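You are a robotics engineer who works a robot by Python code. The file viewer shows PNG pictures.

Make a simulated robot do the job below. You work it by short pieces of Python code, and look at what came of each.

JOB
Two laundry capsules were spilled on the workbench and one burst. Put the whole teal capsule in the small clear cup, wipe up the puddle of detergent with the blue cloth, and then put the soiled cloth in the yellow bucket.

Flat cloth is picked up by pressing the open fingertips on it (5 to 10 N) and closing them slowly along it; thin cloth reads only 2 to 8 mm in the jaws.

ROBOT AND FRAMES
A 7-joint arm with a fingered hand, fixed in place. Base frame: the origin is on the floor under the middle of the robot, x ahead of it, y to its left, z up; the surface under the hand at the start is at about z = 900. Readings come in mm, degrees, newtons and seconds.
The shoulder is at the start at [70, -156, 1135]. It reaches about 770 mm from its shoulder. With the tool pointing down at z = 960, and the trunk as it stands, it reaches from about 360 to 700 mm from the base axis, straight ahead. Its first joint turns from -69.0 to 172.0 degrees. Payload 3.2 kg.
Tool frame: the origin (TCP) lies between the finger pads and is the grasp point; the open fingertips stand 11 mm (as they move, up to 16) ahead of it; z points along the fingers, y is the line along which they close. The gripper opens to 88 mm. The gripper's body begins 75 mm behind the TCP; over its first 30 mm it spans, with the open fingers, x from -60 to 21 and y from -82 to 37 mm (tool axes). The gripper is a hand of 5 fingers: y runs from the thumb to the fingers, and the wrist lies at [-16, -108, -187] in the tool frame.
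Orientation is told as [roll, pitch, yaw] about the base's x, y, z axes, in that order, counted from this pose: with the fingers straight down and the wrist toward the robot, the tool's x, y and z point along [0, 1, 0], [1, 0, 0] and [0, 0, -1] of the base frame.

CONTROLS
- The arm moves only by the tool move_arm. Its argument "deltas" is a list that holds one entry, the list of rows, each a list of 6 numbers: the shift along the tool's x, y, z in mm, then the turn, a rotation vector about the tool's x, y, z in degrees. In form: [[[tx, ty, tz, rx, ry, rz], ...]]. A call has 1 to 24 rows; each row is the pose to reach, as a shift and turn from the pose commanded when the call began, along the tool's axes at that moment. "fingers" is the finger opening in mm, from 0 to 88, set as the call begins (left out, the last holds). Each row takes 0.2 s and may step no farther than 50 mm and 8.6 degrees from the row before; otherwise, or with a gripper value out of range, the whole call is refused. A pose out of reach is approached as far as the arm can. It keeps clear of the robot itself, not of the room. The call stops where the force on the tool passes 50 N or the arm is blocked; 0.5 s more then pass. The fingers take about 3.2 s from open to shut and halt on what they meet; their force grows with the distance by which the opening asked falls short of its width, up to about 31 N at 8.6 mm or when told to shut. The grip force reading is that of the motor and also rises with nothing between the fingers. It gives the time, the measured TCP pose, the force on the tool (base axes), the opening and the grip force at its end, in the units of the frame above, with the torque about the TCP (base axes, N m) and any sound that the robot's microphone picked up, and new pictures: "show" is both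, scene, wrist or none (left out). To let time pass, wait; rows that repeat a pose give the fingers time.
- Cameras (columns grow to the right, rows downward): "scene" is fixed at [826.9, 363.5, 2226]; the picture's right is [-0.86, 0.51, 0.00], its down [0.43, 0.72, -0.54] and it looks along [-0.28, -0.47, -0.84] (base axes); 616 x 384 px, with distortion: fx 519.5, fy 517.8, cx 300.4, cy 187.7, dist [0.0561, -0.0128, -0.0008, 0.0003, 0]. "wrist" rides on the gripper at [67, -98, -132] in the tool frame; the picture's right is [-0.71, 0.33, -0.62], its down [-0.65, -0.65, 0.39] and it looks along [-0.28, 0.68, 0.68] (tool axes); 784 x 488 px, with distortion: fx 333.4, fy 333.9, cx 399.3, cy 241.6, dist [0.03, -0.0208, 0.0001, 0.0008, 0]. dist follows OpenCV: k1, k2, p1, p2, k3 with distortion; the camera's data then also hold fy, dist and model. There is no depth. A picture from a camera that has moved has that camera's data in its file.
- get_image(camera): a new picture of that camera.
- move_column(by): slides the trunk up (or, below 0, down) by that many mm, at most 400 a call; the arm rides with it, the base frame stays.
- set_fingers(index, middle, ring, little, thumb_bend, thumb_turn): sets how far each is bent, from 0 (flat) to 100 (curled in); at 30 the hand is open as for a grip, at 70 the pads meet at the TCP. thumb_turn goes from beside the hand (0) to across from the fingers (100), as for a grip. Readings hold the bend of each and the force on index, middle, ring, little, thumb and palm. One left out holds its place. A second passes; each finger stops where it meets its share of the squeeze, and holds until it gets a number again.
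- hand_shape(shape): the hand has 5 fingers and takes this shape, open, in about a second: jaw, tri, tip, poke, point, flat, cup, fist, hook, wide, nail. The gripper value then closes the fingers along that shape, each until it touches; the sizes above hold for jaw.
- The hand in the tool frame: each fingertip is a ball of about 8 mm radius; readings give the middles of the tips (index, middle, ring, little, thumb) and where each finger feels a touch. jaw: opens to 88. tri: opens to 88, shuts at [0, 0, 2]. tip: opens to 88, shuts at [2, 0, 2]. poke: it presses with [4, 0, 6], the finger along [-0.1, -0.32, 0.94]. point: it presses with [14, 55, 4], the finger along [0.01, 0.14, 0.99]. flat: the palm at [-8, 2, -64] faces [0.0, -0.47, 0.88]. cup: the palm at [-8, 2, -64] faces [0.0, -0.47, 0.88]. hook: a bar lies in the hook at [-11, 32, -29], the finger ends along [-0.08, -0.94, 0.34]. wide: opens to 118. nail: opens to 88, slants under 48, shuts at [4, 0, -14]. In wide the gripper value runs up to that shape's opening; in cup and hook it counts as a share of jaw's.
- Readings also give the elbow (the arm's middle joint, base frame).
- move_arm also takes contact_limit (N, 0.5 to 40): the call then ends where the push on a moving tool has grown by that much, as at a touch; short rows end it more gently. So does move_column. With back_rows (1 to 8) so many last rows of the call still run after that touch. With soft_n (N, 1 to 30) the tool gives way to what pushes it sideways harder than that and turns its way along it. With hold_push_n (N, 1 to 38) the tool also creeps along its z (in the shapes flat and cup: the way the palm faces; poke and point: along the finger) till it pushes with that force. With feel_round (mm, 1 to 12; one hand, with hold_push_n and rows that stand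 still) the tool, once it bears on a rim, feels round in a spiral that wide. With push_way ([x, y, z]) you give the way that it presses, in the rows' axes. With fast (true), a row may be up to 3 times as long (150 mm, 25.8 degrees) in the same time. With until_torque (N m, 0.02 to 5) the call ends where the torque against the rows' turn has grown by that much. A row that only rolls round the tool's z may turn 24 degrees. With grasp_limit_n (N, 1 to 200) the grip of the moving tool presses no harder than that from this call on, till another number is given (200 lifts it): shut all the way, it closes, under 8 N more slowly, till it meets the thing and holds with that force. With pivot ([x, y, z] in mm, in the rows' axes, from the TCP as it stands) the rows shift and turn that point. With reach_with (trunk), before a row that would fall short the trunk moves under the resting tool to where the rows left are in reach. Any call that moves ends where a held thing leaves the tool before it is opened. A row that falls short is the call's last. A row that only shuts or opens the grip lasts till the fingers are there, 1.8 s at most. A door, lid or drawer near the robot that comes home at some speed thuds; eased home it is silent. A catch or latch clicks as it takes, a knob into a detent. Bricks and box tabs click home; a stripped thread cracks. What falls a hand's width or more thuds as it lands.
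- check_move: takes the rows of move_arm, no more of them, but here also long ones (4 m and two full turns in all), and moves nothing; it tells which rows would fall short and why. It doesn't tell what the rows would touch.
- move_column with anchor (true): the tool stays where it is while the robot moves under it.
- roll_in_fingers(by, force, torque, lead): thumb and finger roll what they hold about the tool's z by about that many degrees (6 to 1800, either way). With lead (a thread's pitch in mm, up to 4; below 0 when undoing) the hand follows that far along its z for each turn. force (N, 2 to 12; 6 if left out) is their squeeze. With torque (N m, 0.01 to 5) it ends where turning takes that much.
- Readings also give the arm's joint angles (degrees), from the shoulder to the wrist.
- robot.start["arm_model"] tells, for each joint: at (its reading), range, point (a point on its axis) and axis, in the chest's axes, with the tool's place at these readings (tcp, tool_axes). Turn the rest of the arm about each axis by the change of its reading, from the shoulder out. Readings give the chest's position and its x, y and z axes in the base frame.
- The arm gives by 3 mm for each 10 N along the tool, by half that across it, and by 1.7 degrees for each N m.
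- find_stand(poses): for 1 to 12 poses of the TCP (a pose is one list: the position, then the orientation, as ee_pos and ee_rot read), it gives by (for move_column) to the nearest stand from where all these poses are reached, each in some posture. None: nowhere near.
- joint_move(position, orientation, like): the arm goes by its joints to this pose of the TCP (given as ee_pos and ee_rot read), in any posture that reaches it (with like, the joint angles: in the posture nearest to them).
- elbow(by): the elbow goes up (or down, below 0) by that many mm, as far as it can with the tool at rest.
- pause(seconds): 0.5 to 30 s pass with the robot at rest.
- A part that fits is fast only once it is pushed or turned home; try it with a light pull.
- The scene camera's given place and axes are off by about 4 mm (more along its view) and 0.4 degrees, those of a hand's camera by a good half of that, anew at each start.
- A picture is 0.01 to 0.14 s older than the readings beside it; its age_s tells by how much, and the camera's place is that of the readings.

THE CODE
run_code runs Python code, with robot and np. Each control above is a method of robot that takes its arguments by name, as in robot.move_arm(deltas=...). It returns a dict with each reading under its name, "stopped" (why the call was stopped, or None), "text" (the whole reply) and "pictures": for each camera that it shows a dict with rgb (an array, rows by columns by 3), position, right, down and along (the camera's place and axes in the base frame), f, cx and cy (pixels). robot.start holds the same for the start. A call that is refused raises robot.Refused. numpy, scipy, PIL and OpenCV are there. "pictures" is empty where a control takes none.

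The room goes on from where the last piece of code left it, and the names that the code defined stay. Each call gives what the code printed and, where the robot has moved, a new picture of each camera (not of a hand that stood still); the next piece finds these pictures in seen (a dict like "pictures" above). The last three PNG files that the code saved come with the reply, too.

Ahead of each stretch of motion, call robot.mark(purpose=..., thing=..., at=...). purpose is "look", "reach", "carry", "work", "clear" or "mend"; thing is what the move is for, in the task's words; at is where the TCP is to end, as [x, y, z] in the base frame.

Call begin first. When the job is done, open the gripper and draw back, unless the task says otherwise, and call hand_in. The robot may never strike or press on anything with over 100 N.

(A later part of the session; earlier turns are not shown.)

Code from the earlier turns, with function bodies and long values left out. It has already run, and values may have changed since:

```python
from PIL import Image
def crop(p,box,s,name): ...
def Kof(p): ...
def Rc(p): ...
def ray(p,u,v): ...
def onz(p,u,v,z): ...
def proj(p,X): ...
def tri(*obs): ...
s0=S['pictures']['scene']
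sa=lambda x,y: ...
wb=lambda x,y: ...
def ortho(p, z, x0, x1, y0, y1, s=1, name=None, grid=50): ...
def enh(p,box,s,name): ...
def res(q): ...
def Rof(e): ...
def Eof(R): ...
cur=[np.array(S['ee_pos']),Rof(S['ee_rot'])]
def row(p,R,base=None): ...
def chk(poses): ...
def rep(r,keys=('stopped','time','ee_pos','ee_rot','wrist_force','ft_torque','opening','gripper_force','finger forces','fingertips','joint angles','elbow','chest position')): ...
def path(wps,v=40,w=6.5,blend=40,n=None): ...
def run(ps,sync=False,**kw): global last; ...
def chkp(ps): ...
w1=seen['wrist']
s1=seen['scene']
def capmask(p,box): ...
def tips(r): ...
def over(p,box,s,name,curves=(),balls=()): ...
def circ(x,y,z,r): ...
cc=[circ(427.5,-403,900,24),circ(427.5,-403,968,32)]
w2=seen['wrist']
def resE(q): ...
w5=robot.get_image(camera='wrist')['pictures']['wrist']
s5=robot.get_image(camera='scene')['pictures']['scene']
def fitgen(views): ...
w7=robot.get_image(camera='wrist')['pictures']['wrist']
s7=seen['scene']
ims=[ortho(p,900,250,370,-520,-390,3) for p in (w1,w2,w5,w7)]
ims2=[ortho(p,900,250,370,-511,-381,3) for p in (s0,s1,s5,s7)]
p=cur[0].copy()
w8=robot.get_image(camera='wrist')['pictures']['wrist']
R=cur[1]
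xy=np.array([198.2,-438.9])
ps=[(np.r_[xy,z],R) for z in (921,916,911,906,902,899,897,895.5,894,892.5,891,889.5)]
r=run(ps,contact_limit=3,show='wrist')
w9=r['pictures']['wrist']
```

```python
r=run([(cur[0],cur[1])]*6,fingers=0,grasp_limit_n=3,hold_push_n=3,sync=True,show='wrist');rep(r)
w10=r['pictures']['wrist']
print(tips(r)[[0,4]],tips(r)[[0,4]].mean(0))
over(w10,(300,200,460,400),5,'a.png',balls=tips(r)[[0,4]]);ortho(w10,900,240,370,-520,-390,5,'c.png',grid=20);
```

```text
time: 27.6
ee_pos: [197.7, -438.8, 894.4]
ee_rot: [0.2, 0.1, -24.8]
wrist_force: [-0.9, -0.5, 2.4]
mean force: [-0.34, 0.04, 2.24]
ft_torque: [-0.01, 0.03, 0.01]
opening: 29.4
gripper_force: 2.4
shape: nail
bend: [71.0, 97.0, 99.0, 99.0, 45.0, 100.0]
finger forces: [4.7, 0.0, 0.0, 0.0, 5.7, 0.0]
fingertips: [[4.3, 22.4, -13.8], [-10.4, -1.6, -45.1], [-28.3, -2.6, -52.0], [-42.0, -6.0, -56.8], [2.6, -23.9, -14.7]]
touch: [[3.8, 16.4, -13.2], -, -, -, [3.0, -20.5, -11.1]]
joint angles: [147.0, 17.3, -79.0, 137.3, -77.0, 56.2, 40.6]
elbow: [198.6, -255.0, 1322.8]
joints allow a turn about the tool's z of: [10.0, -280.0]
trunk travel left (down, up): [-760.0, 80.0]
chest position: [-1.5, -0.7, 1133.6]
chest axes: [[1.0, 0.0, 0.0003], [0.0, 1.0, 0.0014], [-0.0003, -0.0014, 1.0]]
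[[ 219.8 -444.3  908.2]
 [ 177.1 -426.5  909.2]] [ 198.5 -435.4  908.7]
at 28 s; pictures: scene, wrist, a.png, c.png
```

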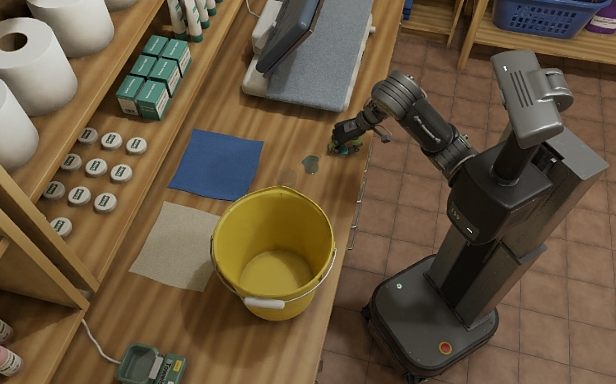

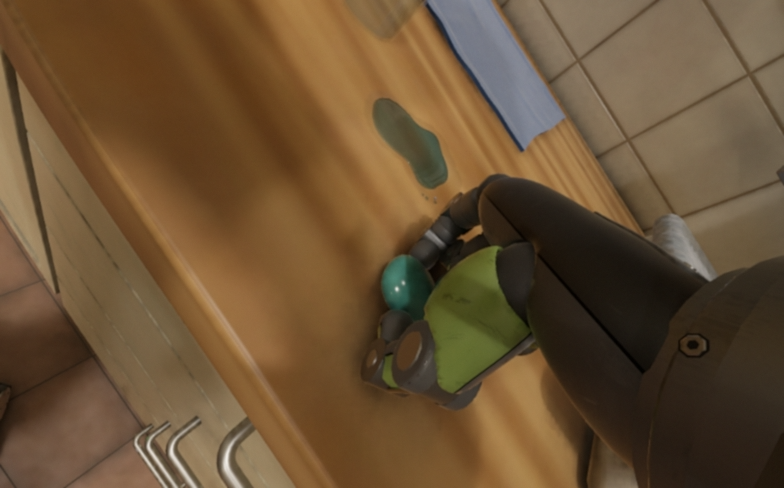

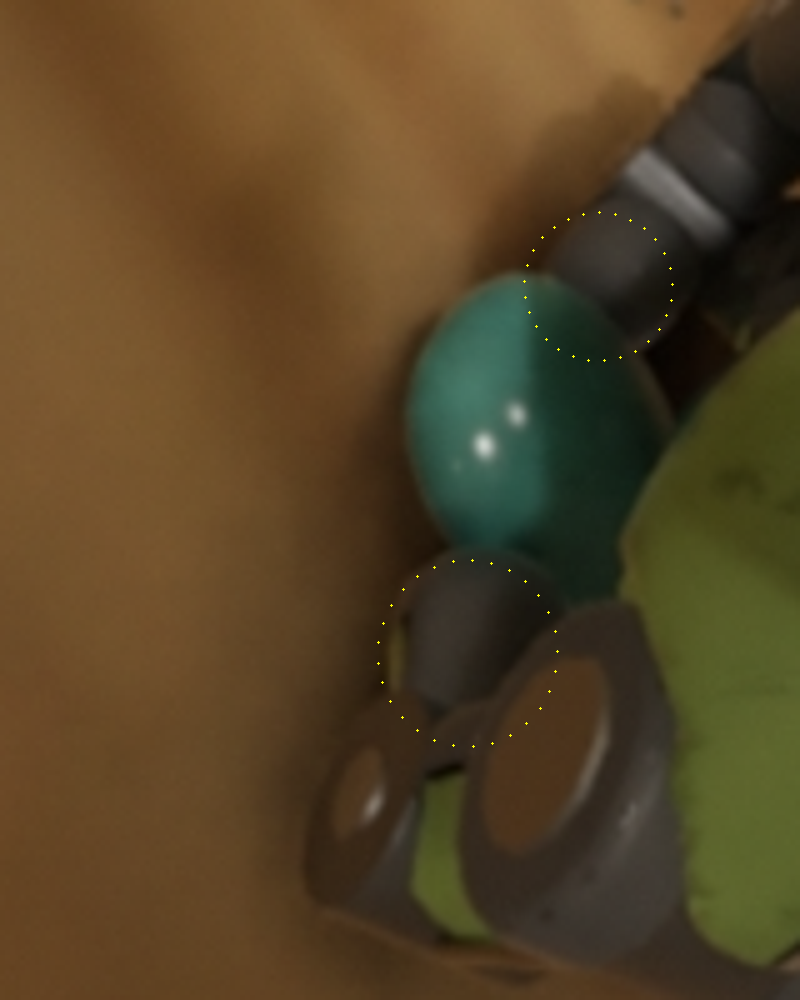

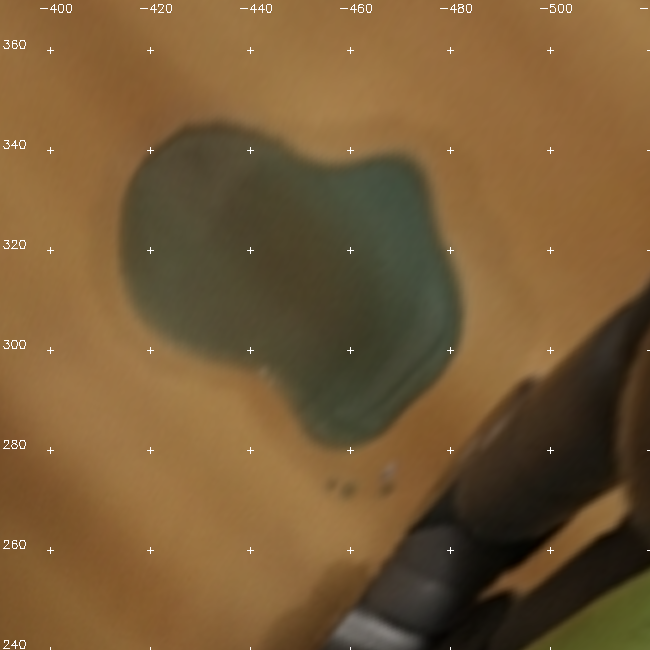

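```python
robot.mark(purpose='carry',thing='whole teal capsule',at=[427,-406,964])
p=cur[0].copy();R=cur[1]
r=run([(p+[0,0,z],R) for z in (4,11,19,27)],show='wrist');rep(r)
crop(r['pictures']['wrist'],(300,200,460,400),5,'a.png')
```

```text
time: 28.9
ee_pos: [198.0, -438.4, 919.8]
ee_rot: [0.2, 0.0, -24.8]
wrist_force: [0.0, -0.4, 0.6]
ft_torque: [0.01, -0.04, 0.01]
opening: 29.2
gripper_force: 3.1
shape: nail
bend: [71.0, 97.0, 99.0, 99.0, 45.0, 100.0]
finger forces: [3.7, 0.0, 0.1, 0.0, 3.7, 0.0]
fingertips: [[3.5, 21.3, -13.6], [-10.4, -1.6, -45.1], [-28.3, -2.6, -52.0], [-42.0, -6.0, -56.8], [2.6, -23.9, -14.7]]
touch: [[3.2, 16.6, -13.9], -, -, -, [3.6, -17.9, -12.9]]
joint angles: [147.5, 11.6, -82.1, 138.4, -82.0, 57.7, 46.4]
elbow: [199.6, -232.0, 1333.3]
joints allow a turn about the tool's z of: [10.0, -270.0]
trunk travel left (down, up): [-760.0, 80.0]
chest position: [-1.3, -1.0, 1133.6]
chest axes: [[1.0, 0.0, 0.0001], [0.0, 1.0, 0.0017], [-0.0001, -0.0017, 1.0]]
at 29 s; pictures: scene, wrist, a.png
```

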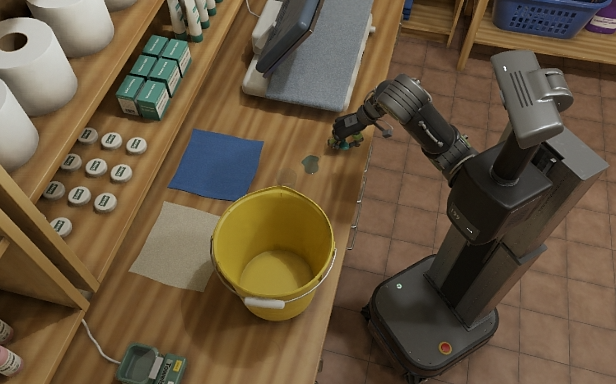

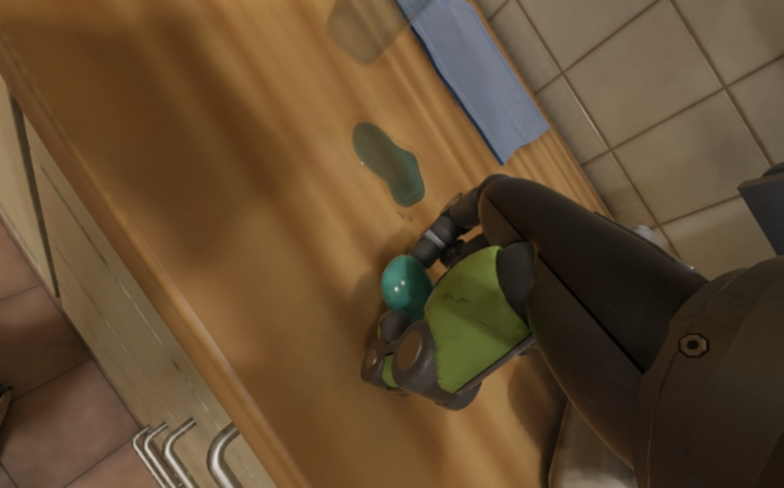

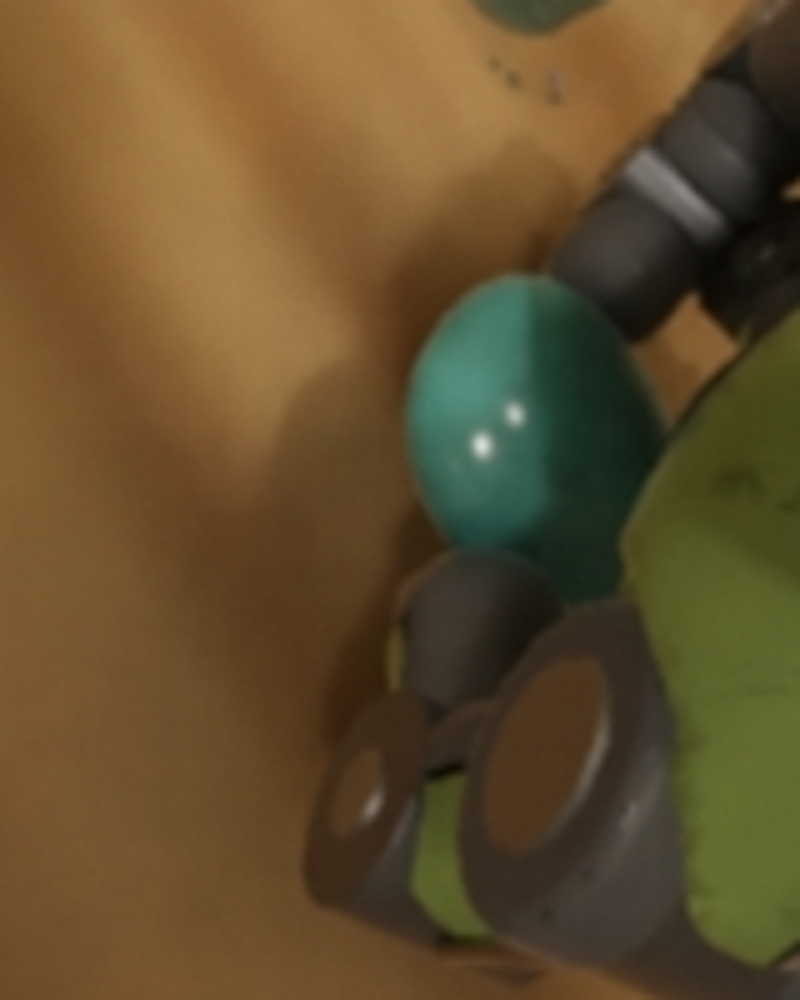

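```python
ps=path([([235,-433,988],[0,0,-25]),([380,-412,998],[0,0,-25]),([426.5,-404.5,982],[0,0,-25])],v=28,blend=35)
t=chkp(ps);print(t)
if 'would fall short' not in t:
    r=run(ps,show='wrist');rep(r)
    w11=robot.get_image(camera='wrist')['pictures']['wrist']
    over(w11,(290,210,470,410),5,'a.png',cc);crop(w11,(290,210,470,410),5,'b.png');ortho(w11,968,370,480,-460,-350,6,'c.png',grid=10);
```

```text
every row is in reach
fingertips at the last pose, as now bent (base frame): [[449.0, -411.0, 994.0], [422.0, -414.0, 1026.0], [412.0, -429.0, 1033.0], [404.0, -440.0, 1038.0], [406.0, -393.0, 995.0]]
time: 31.8
ee_pos: [427.7, -405.9, 982.1]
ee_rot: [0.1, -0.2, -25.5]
wrist_force: [-0.7, 0.3, -0.1]
ft_torque: [0.0, -0.01, 0.01]
opening: 29.2
gripper_force: 2.7
shape: nail
bend: [71.0, 97.0, 99.0, 99.0, 45.0, 100.0]
finger forces: [3.6, 0.1, 0.0, 0.0, 3.6, 0.0]
fingertips: [[3.5, 21.3, -13.6], [-10.4, -1.6, -45.1], [-28.3, -2.6, -52.0], [-42.0, -6.0, -56.8], [2.6, -23.9, -14.7]]
touch: [[3.2, 15.8, -13.9], -, -, -, [3.1, -18.1, -12.7]]
joint angles: [141.6, -13.1, -55.2, 118.2, -87.6, 40.6, 98.7]
elbow: [234.7, -121.4, 1317.9]
joints allow a turn about the tool's z of: [10.0, -150.0]
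trunk travel left (down, up): [-760.0, 80.0]
chest position: [0.2, -1.0, 1135.1]
chest axes: [[1.0, 0.0, -0.0005], [0.0, 1.0, 0.0013], [0.0005, -0.0013, 1.0]]
at 32 s; pictures: scene, wrist, a.png, b.png, c.png
```

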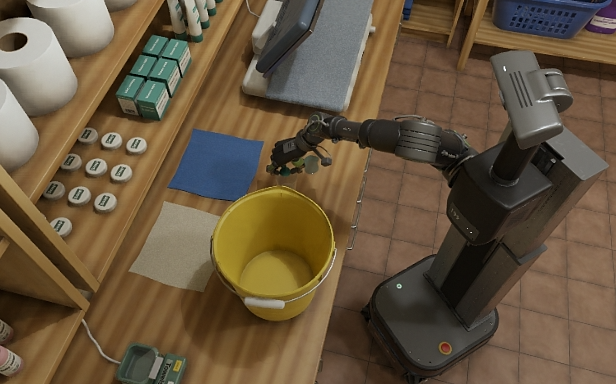

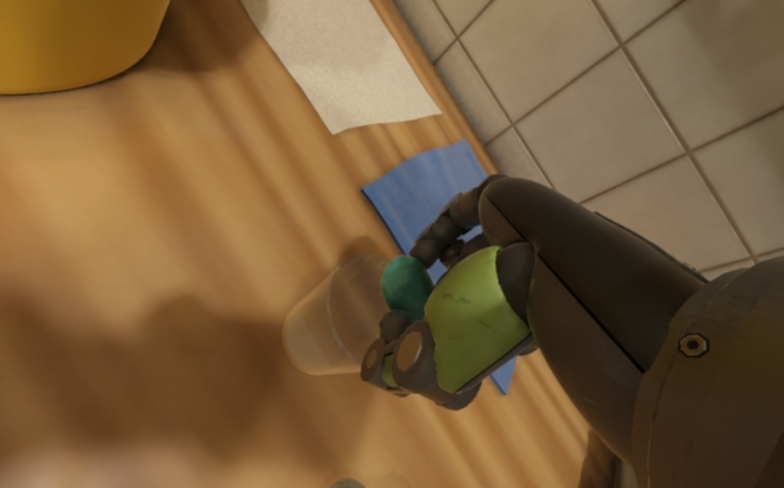

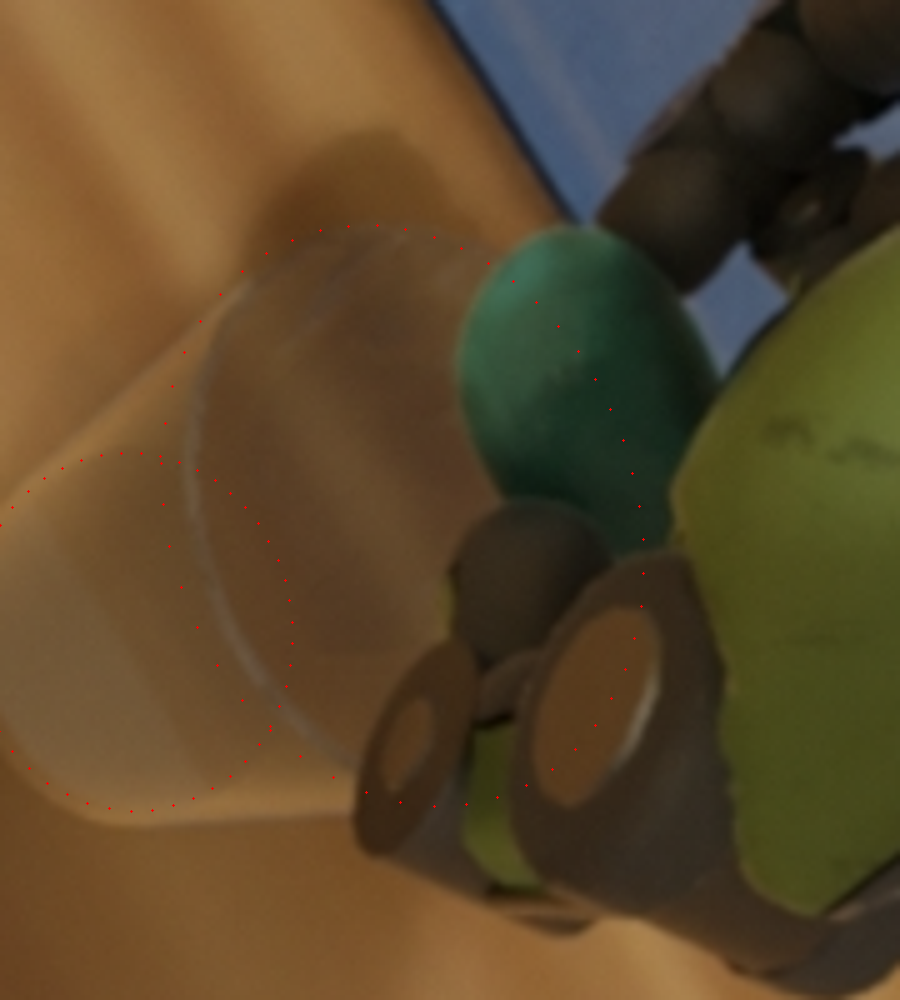

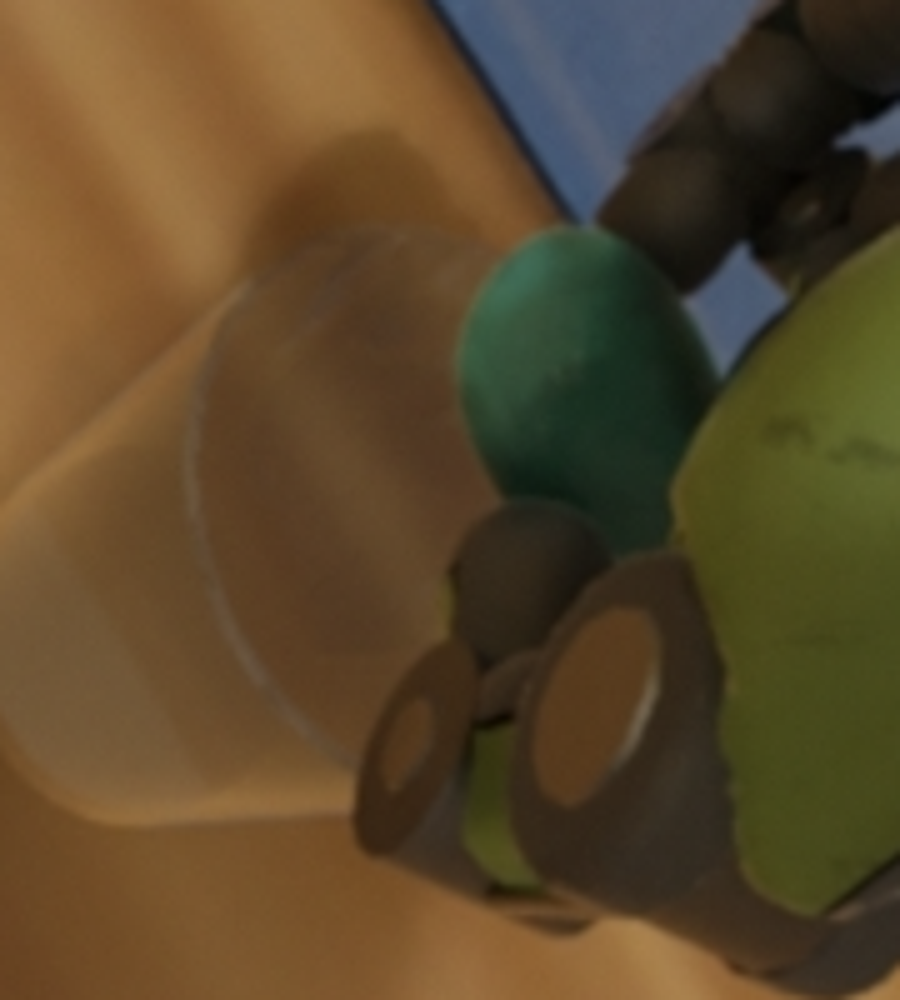

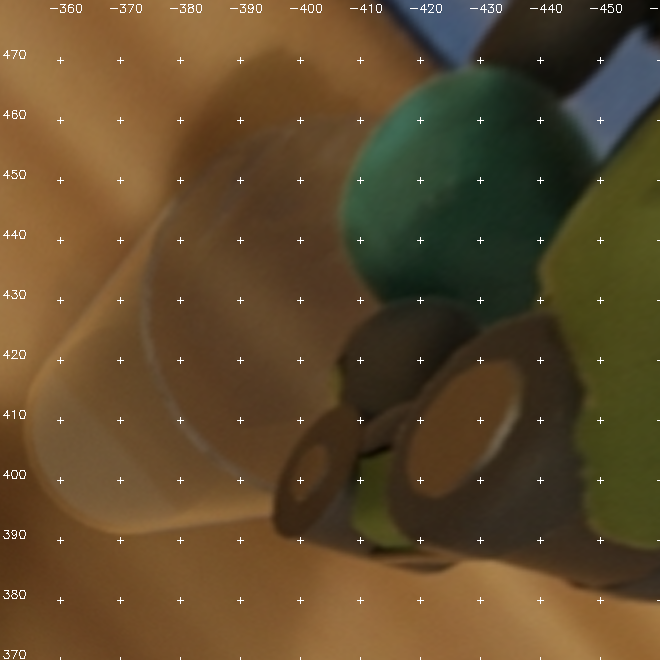

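```python
R=cur[1]
r=run([(np.array([426.0,-404.5,z]),R) for z in (976,971,968)],contact_limit=2);rep(r)
robot.mark(purpose='clear',thing='whole teal capsule',at=[426,-404,968])
r=run([(cur[0],cur[1])]*2,fingers=45,show='wrist');rep(r)
w12=robot.get_image(camera='wrist')['pictures']['wrist']
over(w12,(270,210,470,410),5,'a.png',cc)
```

```text
time: 32.9
ee_pos: [427.4, -405.8, 966.8]
ee_rot: [0.0, -0.4, -25.4]
wrist_force: [0.3, -0.4, 0.6]
ft_torque: [-0.01, 0.01, -0.03]
opening: 29.2
gripper_force: 3.0
shape: nail
bend: [71.0, 97.0, 99.0, 99.0, 45.0, 100.0]
finger forces: [3.8, 0.0, 0.1, 0.0, 3.5, 0.0]
fingertips: [[3.5, 21.3, -13.6], [-10.4, -1.6, -45.1], [-28.3, -2.6, -52.0], [-42.0, -6.0, -56.8], [2.6, -23.9, -14.7]]
touch: [[3.7, 15.3, -14.4], -, -, -, [3.0, -17.4, -13.7]]
joint angles: [140.6, -11.8, -53.8, 118.7, -83.9, 39.3, 95.0]
elbow: [242.0, -124.9, 1313.7]
joints allow a turn about the tool's z of: [10.0, -260.0]
trunk travel left (down, up): [-760.0, 80.0]
chest position: [0.4, -0.9, 1135.1]
chest axes: [[1.0, 0.0, -0.0006], [0.0, 1.0, 0.0012], [0.0006, -0.0012, 1.0]]
time: 34.2
ee_pos: [427.4, -406.0, 966.9]
ee_rot: [0.1, -0.3, -25.5]
wrist_force: [0.4, -0.7, 0.5]
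mean force: [-0.23, -0.18, -0.29]
ft_torque: [0.03, -0.01, 0.03]
opening: 45.2
gripper_force: 0.1
shape: nail
bend: [64.0, 94.0, 96.0, 97.0, 42.0, 99.0]
finger forces: [0.0, 0.1, 0.1, 0.0, 0.1, 0.0]
fingertips: [[2.1, 30.3, -14.2], [-9.6, -1.0, -41.6], [-29.0, -4.9, -47.2], [-42.0, -6.8, -53.1], [1.7, -31.8, -13.8]]
joint angles: [140.6, -11.7, -53.8, 118.7, -84.0, 39.4, 95.0]
elbow: [242.0, -124.9, 1313.7]
joints allow a turn about the tool's z of: [10.0, -260.0]
trunk travel left (down, up): [-760.0, 80.0]
chest position: [0.3, -1.0, 1135.1]
chest axes: [[1.0, 0.0, -0.0005], [0.0, 1.0, 0.0013], [0.0005, -0.0013, 1.0]]
at 35 s; pictures: scene, wrist, a.png
```

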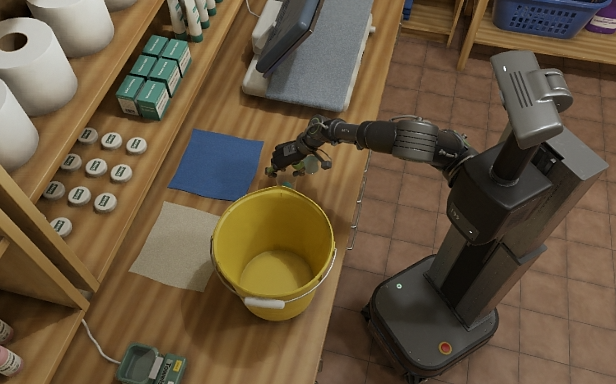

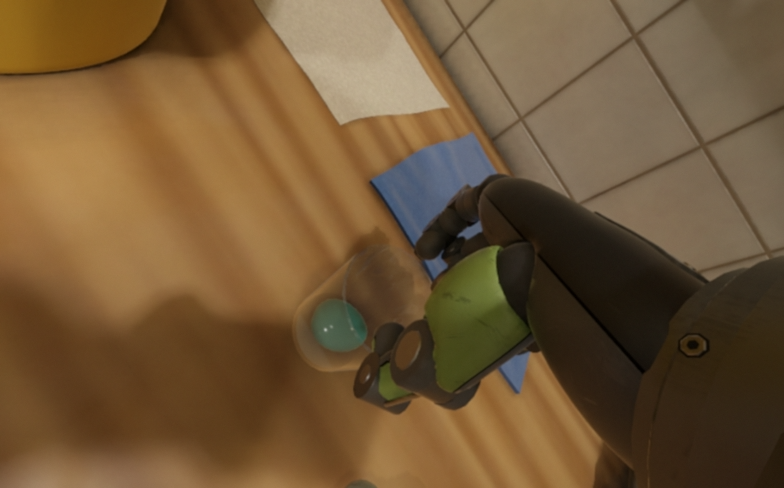

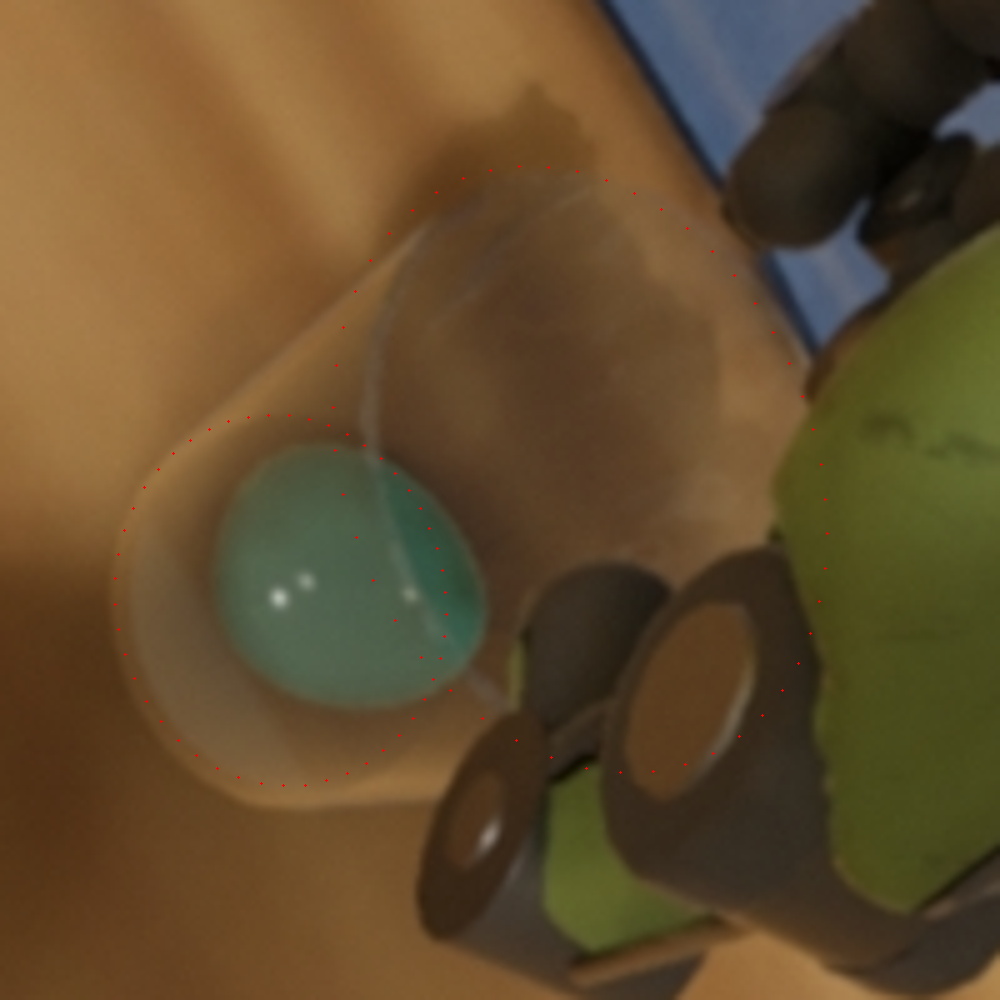

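```python
robot.mark(purpose='reach',thing='blue cloth',at=[553,-569,912])
ps=path([([432,-412,1005],[0,0,-27]),([520,-528,1000],[0,0,-41]),([553,-569,950],[0,0,-45])],v=36,blend=25)
t=chkp(ps+[(np.array([553,-569,905]),Rof([0,0,-45]))]);print(t)
if 'would fall short' not in t:
    r=run(ps)
    r=robot.hand_shape(shape='jaw');rep(r);last=r
```

```text
every row is in reach
fingertips at the last pose, as now bent (base frame): [[576.0, -590.0, 919.0], [545.0, -577.0, 946.0], [530.0, -586.0, 952.0], [518.0, -595.0, 958.0], [533.0, -547.0, 918.0]]
time: 38.1
ee_pos: [553.4, -570.7, 952.3]
ee_rot: [-0.2, -0.1, -45.3]
wrist_force: [0.2, -0.7, -0.4]
ft_torque: [0.02, -0.01, 0.02]
opening: 84.4
gripper_force: 0.1
shape: jaw
bend: [32.0, 36.0, 38.0, 44.0, 1.0, 98.0]
finger forces: [0.1, 0.0, 0.0, 0.0, 0.1, 0.0]
fingertips: [[8.3, 48.7, -1.3], [-10.2, 44.1, 3.3], [-29.3, 41.8, 2.2], [-47.7, 36.5, -15.8], [0.0, -50.9, 1.8]]
joint angles: [104.3, 16.9, -67.2, 49.0, -105.4, 44.1, 158.3]
elbow: [297.3, -252.3, 1182.3]
trunk travel left (down, up): [-760.0, 80.0]
chest position: [1.6, -3.1, 1134.1]
chest axes: [[1.0, 0.0, -0.001], [0.0, 1.0, 0.0019], [0.001, -0.0019, 1.0]]
at 38 s; pictures: scene, wrist
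```

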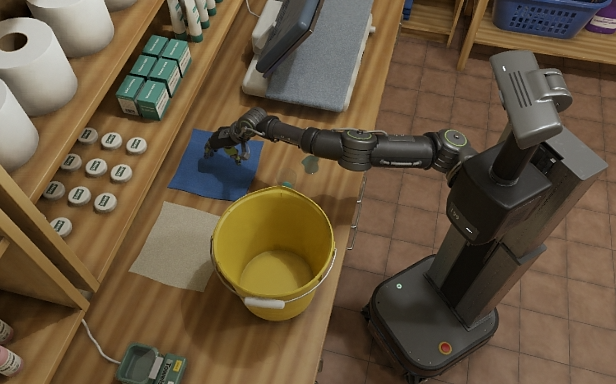

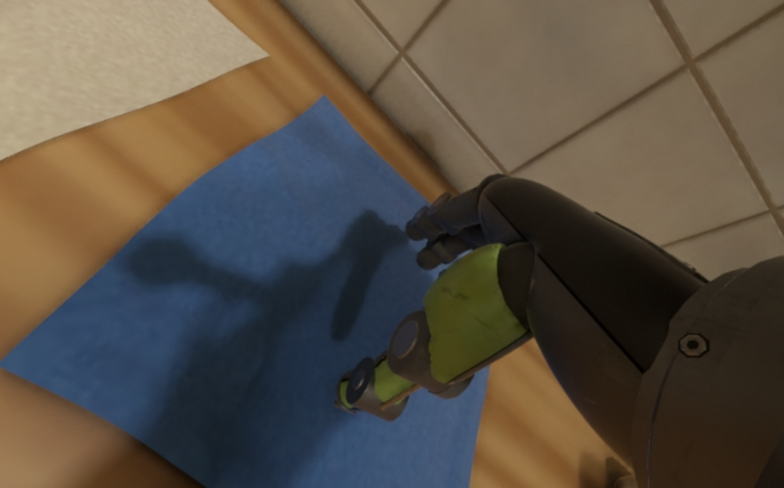

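```python
R=cur[1]
r=run([(np.array([553,-569,z]),R) for z in (942,932,925)],fingers=88,grasp_limit_n=200)
r=run([(np.array([553,-569,z]),R) for z in (920,916,913,910,907,904)],contact_limit=5);rep(r)
if r['stopped']:
    r=run([(cur[0],cur[1])]*3,hold_push_n=7,sync=True);rep(r)
    r=run([(cur[0],cur[1])]*16,fingers=0,hold_push_n=7,sync=True);rep(r)
```

```text
time: 41.5
ee_pos: [553.1, -570.0, 913.7]
ee_rot: [-0.2, -0.2, -45.3]
wrist_force: [-0.1, -0.1, 2.0]
ft_torque: [0.04, 0.02, 0.02]
opening: 87.7
gripper_force: 0.0
shape: jaw
bend: [30.0, 30.0, 33.0, 30.0, 30.0, 97.0]
finger forces: [0.0, 0.1, 0.0, 0.1, 0.0, 0.1]
fingertips: [[8.5, 49.2, -0.6], [-9.1, 52.5, 3.5], [-27.9, 48.5, 0.0], [-45.1, 47.0, -20.4], [-0.2, -53.2, 2.2]]
joint angles: [100.0, 17.9, -64.6, 48.1, -103.0, 40.6, 157.1]
elbow: [296.7, -258.5, 1161.1]
joints allow a turn about the tool's z of: [10.0, -30.0]
trunk travel left (down, up): [-760.0, 80.0]
chest position: [1.2, -2.6, 1134.0]
chest axes: [[1.0, 0.0, -0.0007], [0.0, 1.0, 0.0014], [0.0007, -0.0014, 1.0]]
stopped in row 6: the force on the tool changed by as much as was asked; the commanded pose now lies on the row's line, as far along as the tool got
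time: 42.4
ee_pos: [553.3, -568.9, 912.7]
ee_rot: [-0.2, -0.3, -45.2]
wrist_force: [-0.4, -1.4, 5.8]
mean force: [0.8, -0.37, 4.66]
ft_torque: [0.0, 0.01, 0.0]
opening: 88.1
gripper_force: 0.0
shape: jaw
bend: [30.0, 30.0, 33.0, 30.0, 30.0, 98.0]
finger forces: [0.0, 0.0, 0.0, 0.0, 0.0, 0.1]
fingertips: [[8.5, 49.2, -0.6], [-9.8, 51.6, 4.7], [-27.9, 48.5, 0.0], [-45.1, 47.0, -20.4], [-0.3, -50.7, 1.3]]
joint angles: [99.9, 17.9, -64.4, 48.2, -102.7, 40.3, 156.7]
elbow: [296.7, -258.5, 1161.1]
joints allow a turn about the tool's z of: [10.0, -30.0]
trunk travel left (down, up): [-760.0, 80.0]
chest position: [0.3, -1.2, 1134.3]
chest axes: [[1.0, 0.0, -0.0003], [0.0, 1.0, 0.001], [0.0003, -0.001, 1.0]]
time: 50.9
ee_pos: [551.5, -569.8, 913.1]
ee_rot: [-0.4, -0.4, -45.2]
wrist_force: [-2.0, 0.7, 7.1]
mean force: [-1.53, 0.27, 7.27]
ft_torque: [-0.11, 0.07, 0.02]
opening: 13.1
gripper_force: 30.7
shape: jaw
bend: [64.0, 70.0, 38.0, 56.0, 61.0, 99.0]
finger forces: [0.0, 0.0, 0.0, 0.0, 0.0, 0.0]
fingertips: [[9.3, 15.8, 1.2], [-8.6, 2.5, 3.7], [-26.7, 40.0, 1.9], [-44.5, 26.1, -13.0], [4.2, -11.8, 0.0]]
joint angles: [100.0, 17.7, -64.6, 48.6, -102.7, 40.3, 156.6]
elbow: [298.5, -253.8, 1161.7]
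joints allow a turn about the tool's z of: [10.0, -30.0]
trunk travel left (down, up): [-760.0, 80.0]
chest position: [0.1, -0.2, 1133.9]
chest axes: [[1.0, 0.0, 0.0006], [0.0, 1.0, 0.0006], [-0.0006, -0.0006, 1.0]]
at 51 s; pictures: scene, wrist
```

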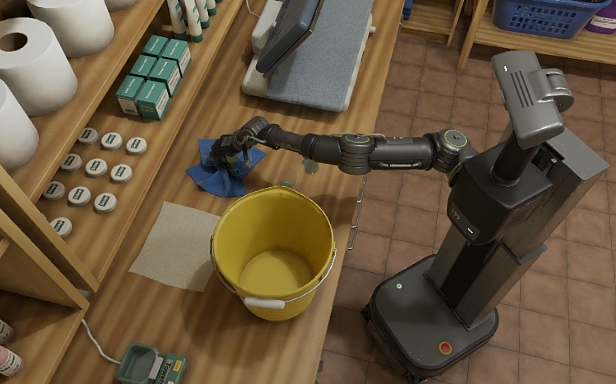

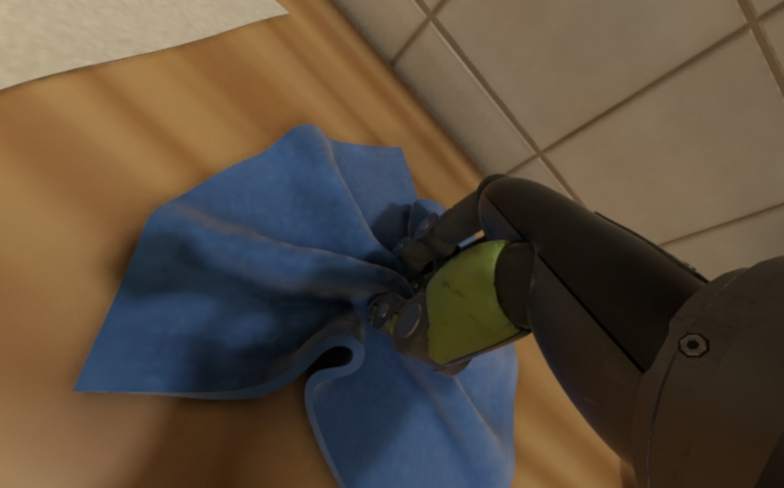

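```python
s13=seen['scene'];w13=seen['wrist']
ortho(s13,900,200,780,-800,-330,1.7,'a.png');ortho(w13,905,350,780,-800,-380,2,'b.png');crop(w13,(280,160,560,420),4,'c.png')
```

```text
at 51 s; pictures: a.png, b.png, c.png
```

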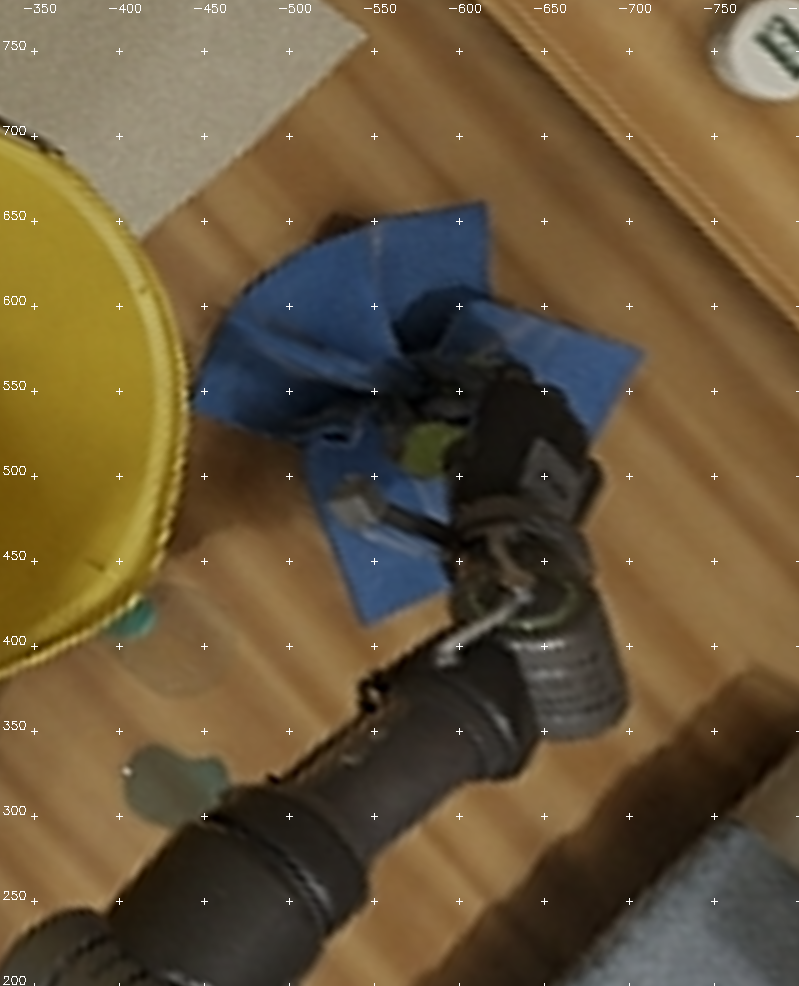

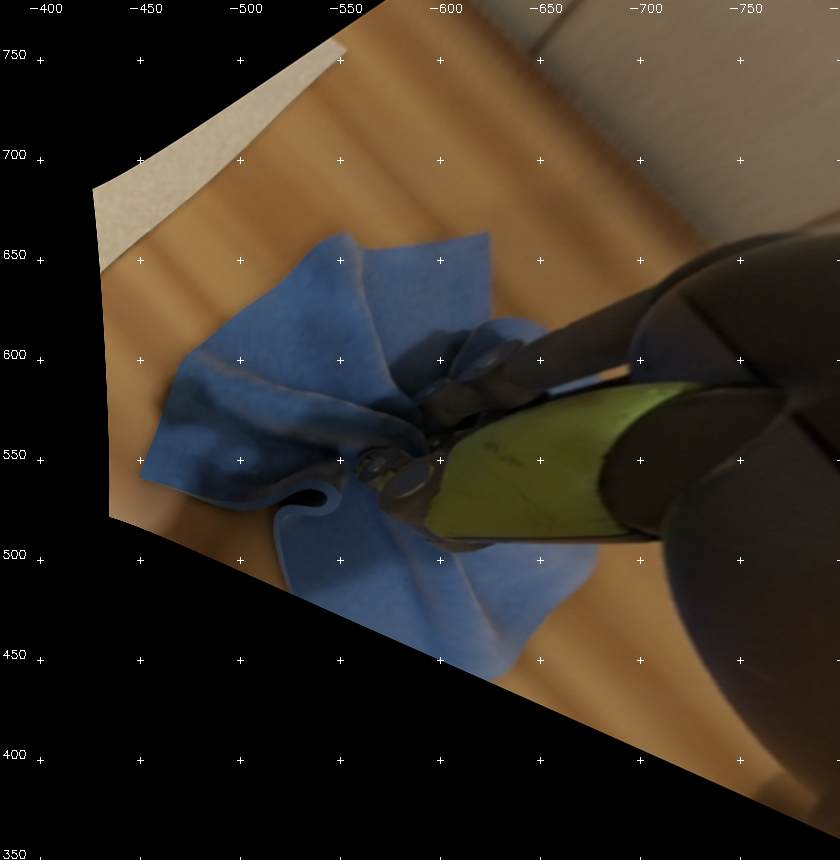

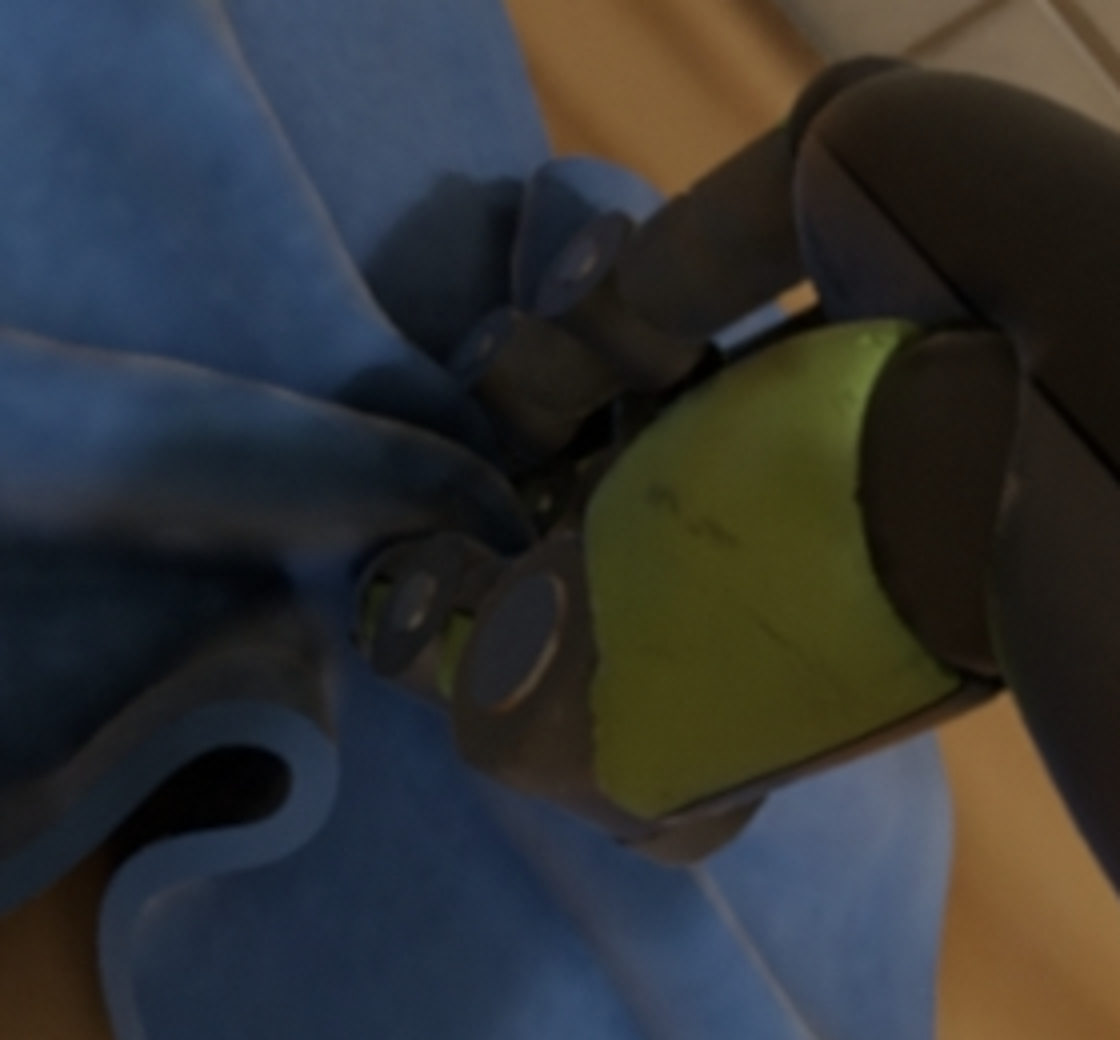

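```python
crop(s13,(225,0,405,130),6,'a.png');crop(w2,(640,130,784,290),5,'b.png')
uv=lambda X:np.array([(X[0]-X[1])*.7071,(X[0]+X[1])*.7071,X[2]])
for q in((258,66),(262,73),(268,73),(271,67),(283,20)):
    X,e=tri((w2,695,192),(s13,*q));print(q,X,uv(X),e)
```

```text
(258, 66) [ 329.1 -736.8 1062.6] [ 753.6 -288.3 1062.6] [np.float64(9.7), np.float64(9.7)]
(262, 73) [ 324.4 -713.8 1058.6] [ 734.1 -275.4 1058.6] [np.float64(2.7), np.float64(2.7)]
(268, 73) [ 313.6 -698.  1061.5] [ 715.3 -271.8 1061.5] [np.float64(6.8), np.float64(6.8)]
(271, 67) [ 306.1 -700.3 1068.1] [ 711.6 -278.8 1068.1] [np.float64(17.0), np.float64(17.0)]
(283, 20) [ 269.8 -738.4 1118.9] [ 712.9 -331.3 1118.9] [np.float64(87.7), np.float64(87.7)]
at 51 s; pictures: a.png, b.png
```

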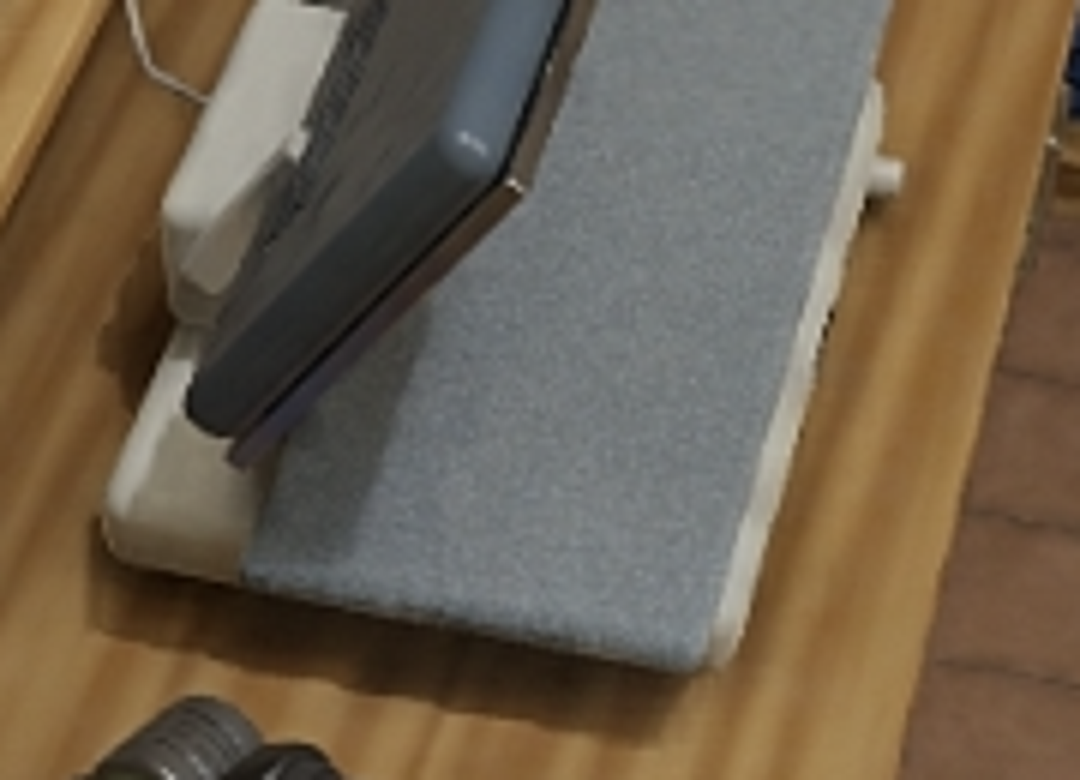

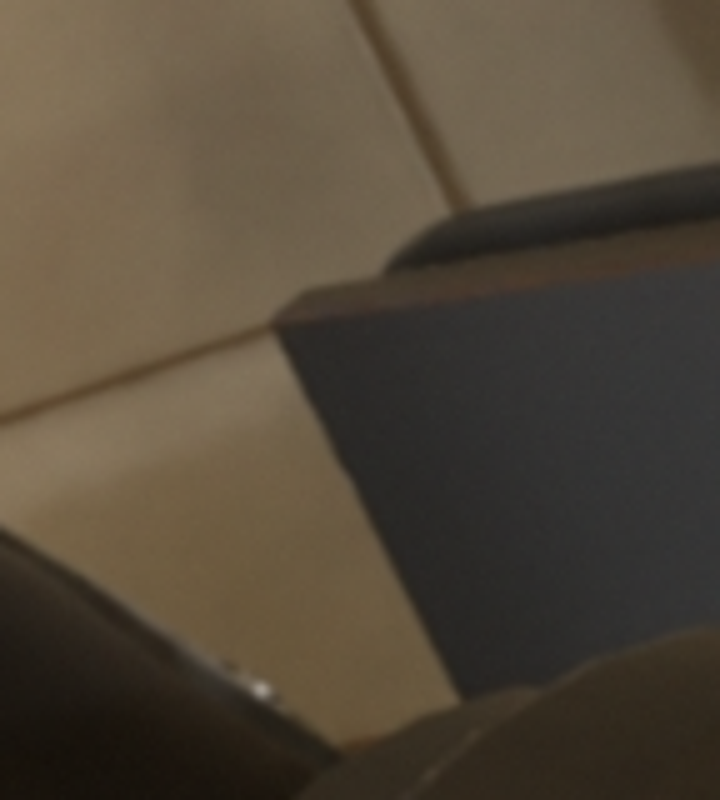

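```python
Lb,e=tri((w2,694.5,194.5),(s13,264.5,77.5));print(Lb,uv(Lb),e)
o,d=ray(s13,311.5,31);n=np.array([.7071,.7071,0]);Lt=o+d*((uv(Lb)[1]+4)-o@n)/(d@n);print(Lt,uv(Lt))
o,d=ray(s13,343,108);Pc=o+d*((uv(Lb)[1]+8)-o@n)/(d@n);print('pad corner',Pc,uv(Pc))
lid=np.array([Lb+(Lt-Lb)*a-n*b+np.array([.6,-.6,.5])*c for a in np.linspace(0,1,15) for b in (0,40,80) for c in (0,40)])
th=np.linspace(0,6.283,60)
buck=np.vstack([np.c_[597+r_*np.cos(th),-144+r_*np.sin(th),np.full(60,z)] for r_,z in((146,1158),(130,1100),(120,1030),(110,960))])
shelf=np.array([[(785+v)*.7071,(v-785)*.7071,z] for v in range(-400,500,20) for z in (1310,1338)])
sph=[([-16,-108,-187],58),([-50,-115,-195],45),([-15,-60,-125],48),([-18,-10,-80],52),([-18,35,-45],40),([67,-98,-132],25)]
def clear(ps):
    for nme,O in(('lid',lid),('bucket',buck),('shelf',shelf)):
        print(nme,[int(min(np.linalg.norm(O-(p+R@np.array(c)),axis=1).min()-r_ for c,r_ in sph)) for p,R in ps])
ps=path([([530,-562,1000],[0,0,-45]),([470,-545,1085],[0,0,-45]),([350,-505,1100],[0,0,-32]),([255,-465,1080],[0,0,-10])],v=32,blend=35)
clear(ps);print(chkp(ps))
```

```text
[ 320.5 -700.9 1054.7] [ 722.2 -269.  1054.7] [np.float64(2.2), np.float64(2.2)]
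[ 219.8 -594.5 1266.3] [ 575.8 -265.  1266.3]
pad corner [ 146.2 -515.2  989.2] [ 467.7 -261.   989.2]
lid [160, 157, 153, 147, 139, 129, 119, 104, 86, 72, 66, 64, 67, 75, 83, 87]
bucket [165, 161, 151, 145, 144, 148, 155, 166, 180, 197, 217, 240, 265, 274, 278, 279]
shelf [167, 152, 131, 116, 110, 111, 118, 120, 132, 148, 166, 187, 211, 235, 252, 260]
every row is in reach
fingertips at the last pose, as now bent (base frame): [[273.0, -460.0, 1075.0], [256.0, -475.0, 1073.0], [291.0, -499.0, 1075.0], [274.0, -514.0, 1090.0], [245.0, -460.0, 1077.0]]
at 51 s; pictures: scene, wrist
```

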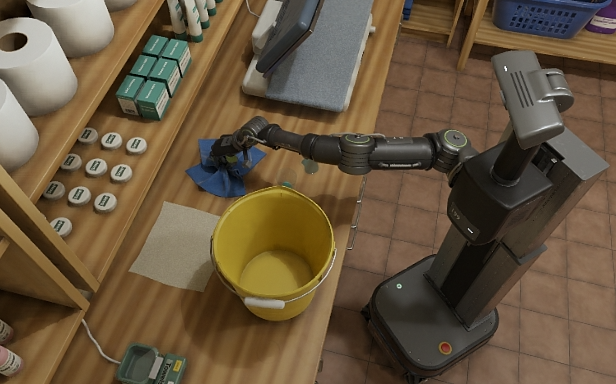

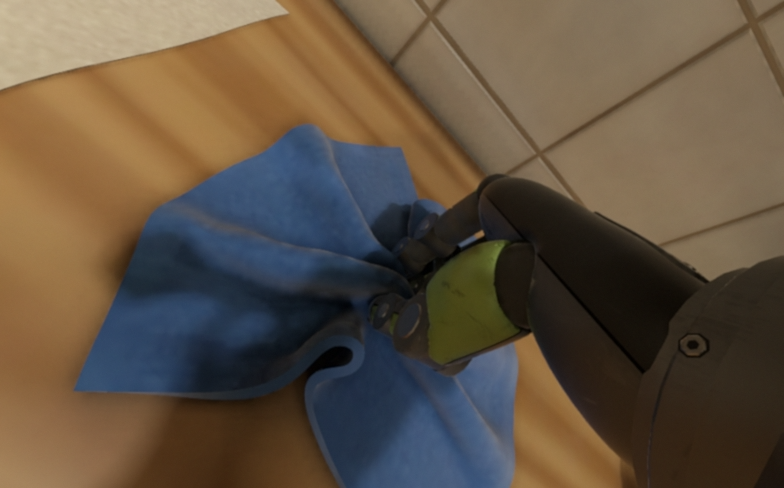

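```python
robot.mark(purpose='carry',thing='blue cloth',at=[305,-448,914])
ps=path([([540,-566,1000],[0,0,-45]),([495,-552,1115],[0,0,-45])],v=30,blend=35)
clear(ps)
r=run(ps);rep(r)
s14=robot.get_image(camera='scene')['pictures']['scene'];crop(s14,(160,60,370,220),5,'a.png')
```

```text
lid [161, 159, 157, 153, 149, 144, 140, 135, 132, 131]
bucket [165, 162, 154, 147, 144, 144, 148, 156, 163, 167]
shelf [168, 153, 132, 114, 100, 92, 88, 86, 80, 75]
time: 53.4
ee_pos: [495.9, -553.2, 1112.4]
ee_rot: [0.2, -0.2, -45.1]
wrist_force: [0.1, -0.3, 0.0]
ft_torque: [-0.07, -0.02, 0.02]
opening: 12.2
gripper_force: 31.0
shape: jaw
bend: [63.0, 70.0, 38.0, 55.0, 62.0, 99.0]
finger forces: [0.0, 0.1, 0.0, 0.0, 0.0, 0.1]
fingertips: [[8.9, 17.7, 2.7], [-8.7, 2.4, 4.3], [-26.7, 40.0, 1.9], [-43.8, 27.2, -12.7], [4.2, -11.3, 0.3]]
joint angles: [124.7, 7.6, -78.9, 62.6, -111.6, 59.1, 153.5]
elbow: [271.8, -214.0, 1266.9]
joints allow a turn about the tool's z of: [10.0, -40.0]
trunk travel left (down, up): [-760.0, 80.0]
chest position: [1.2, -2.2, 1132.3]
chest axes: [[1.0, 0.0, -0.0007], [0.0, 1.0, 0.0018], [0.0007, -0.0018, 1.0]]
at 54 s; pictures: scene, wrist, a.png
```

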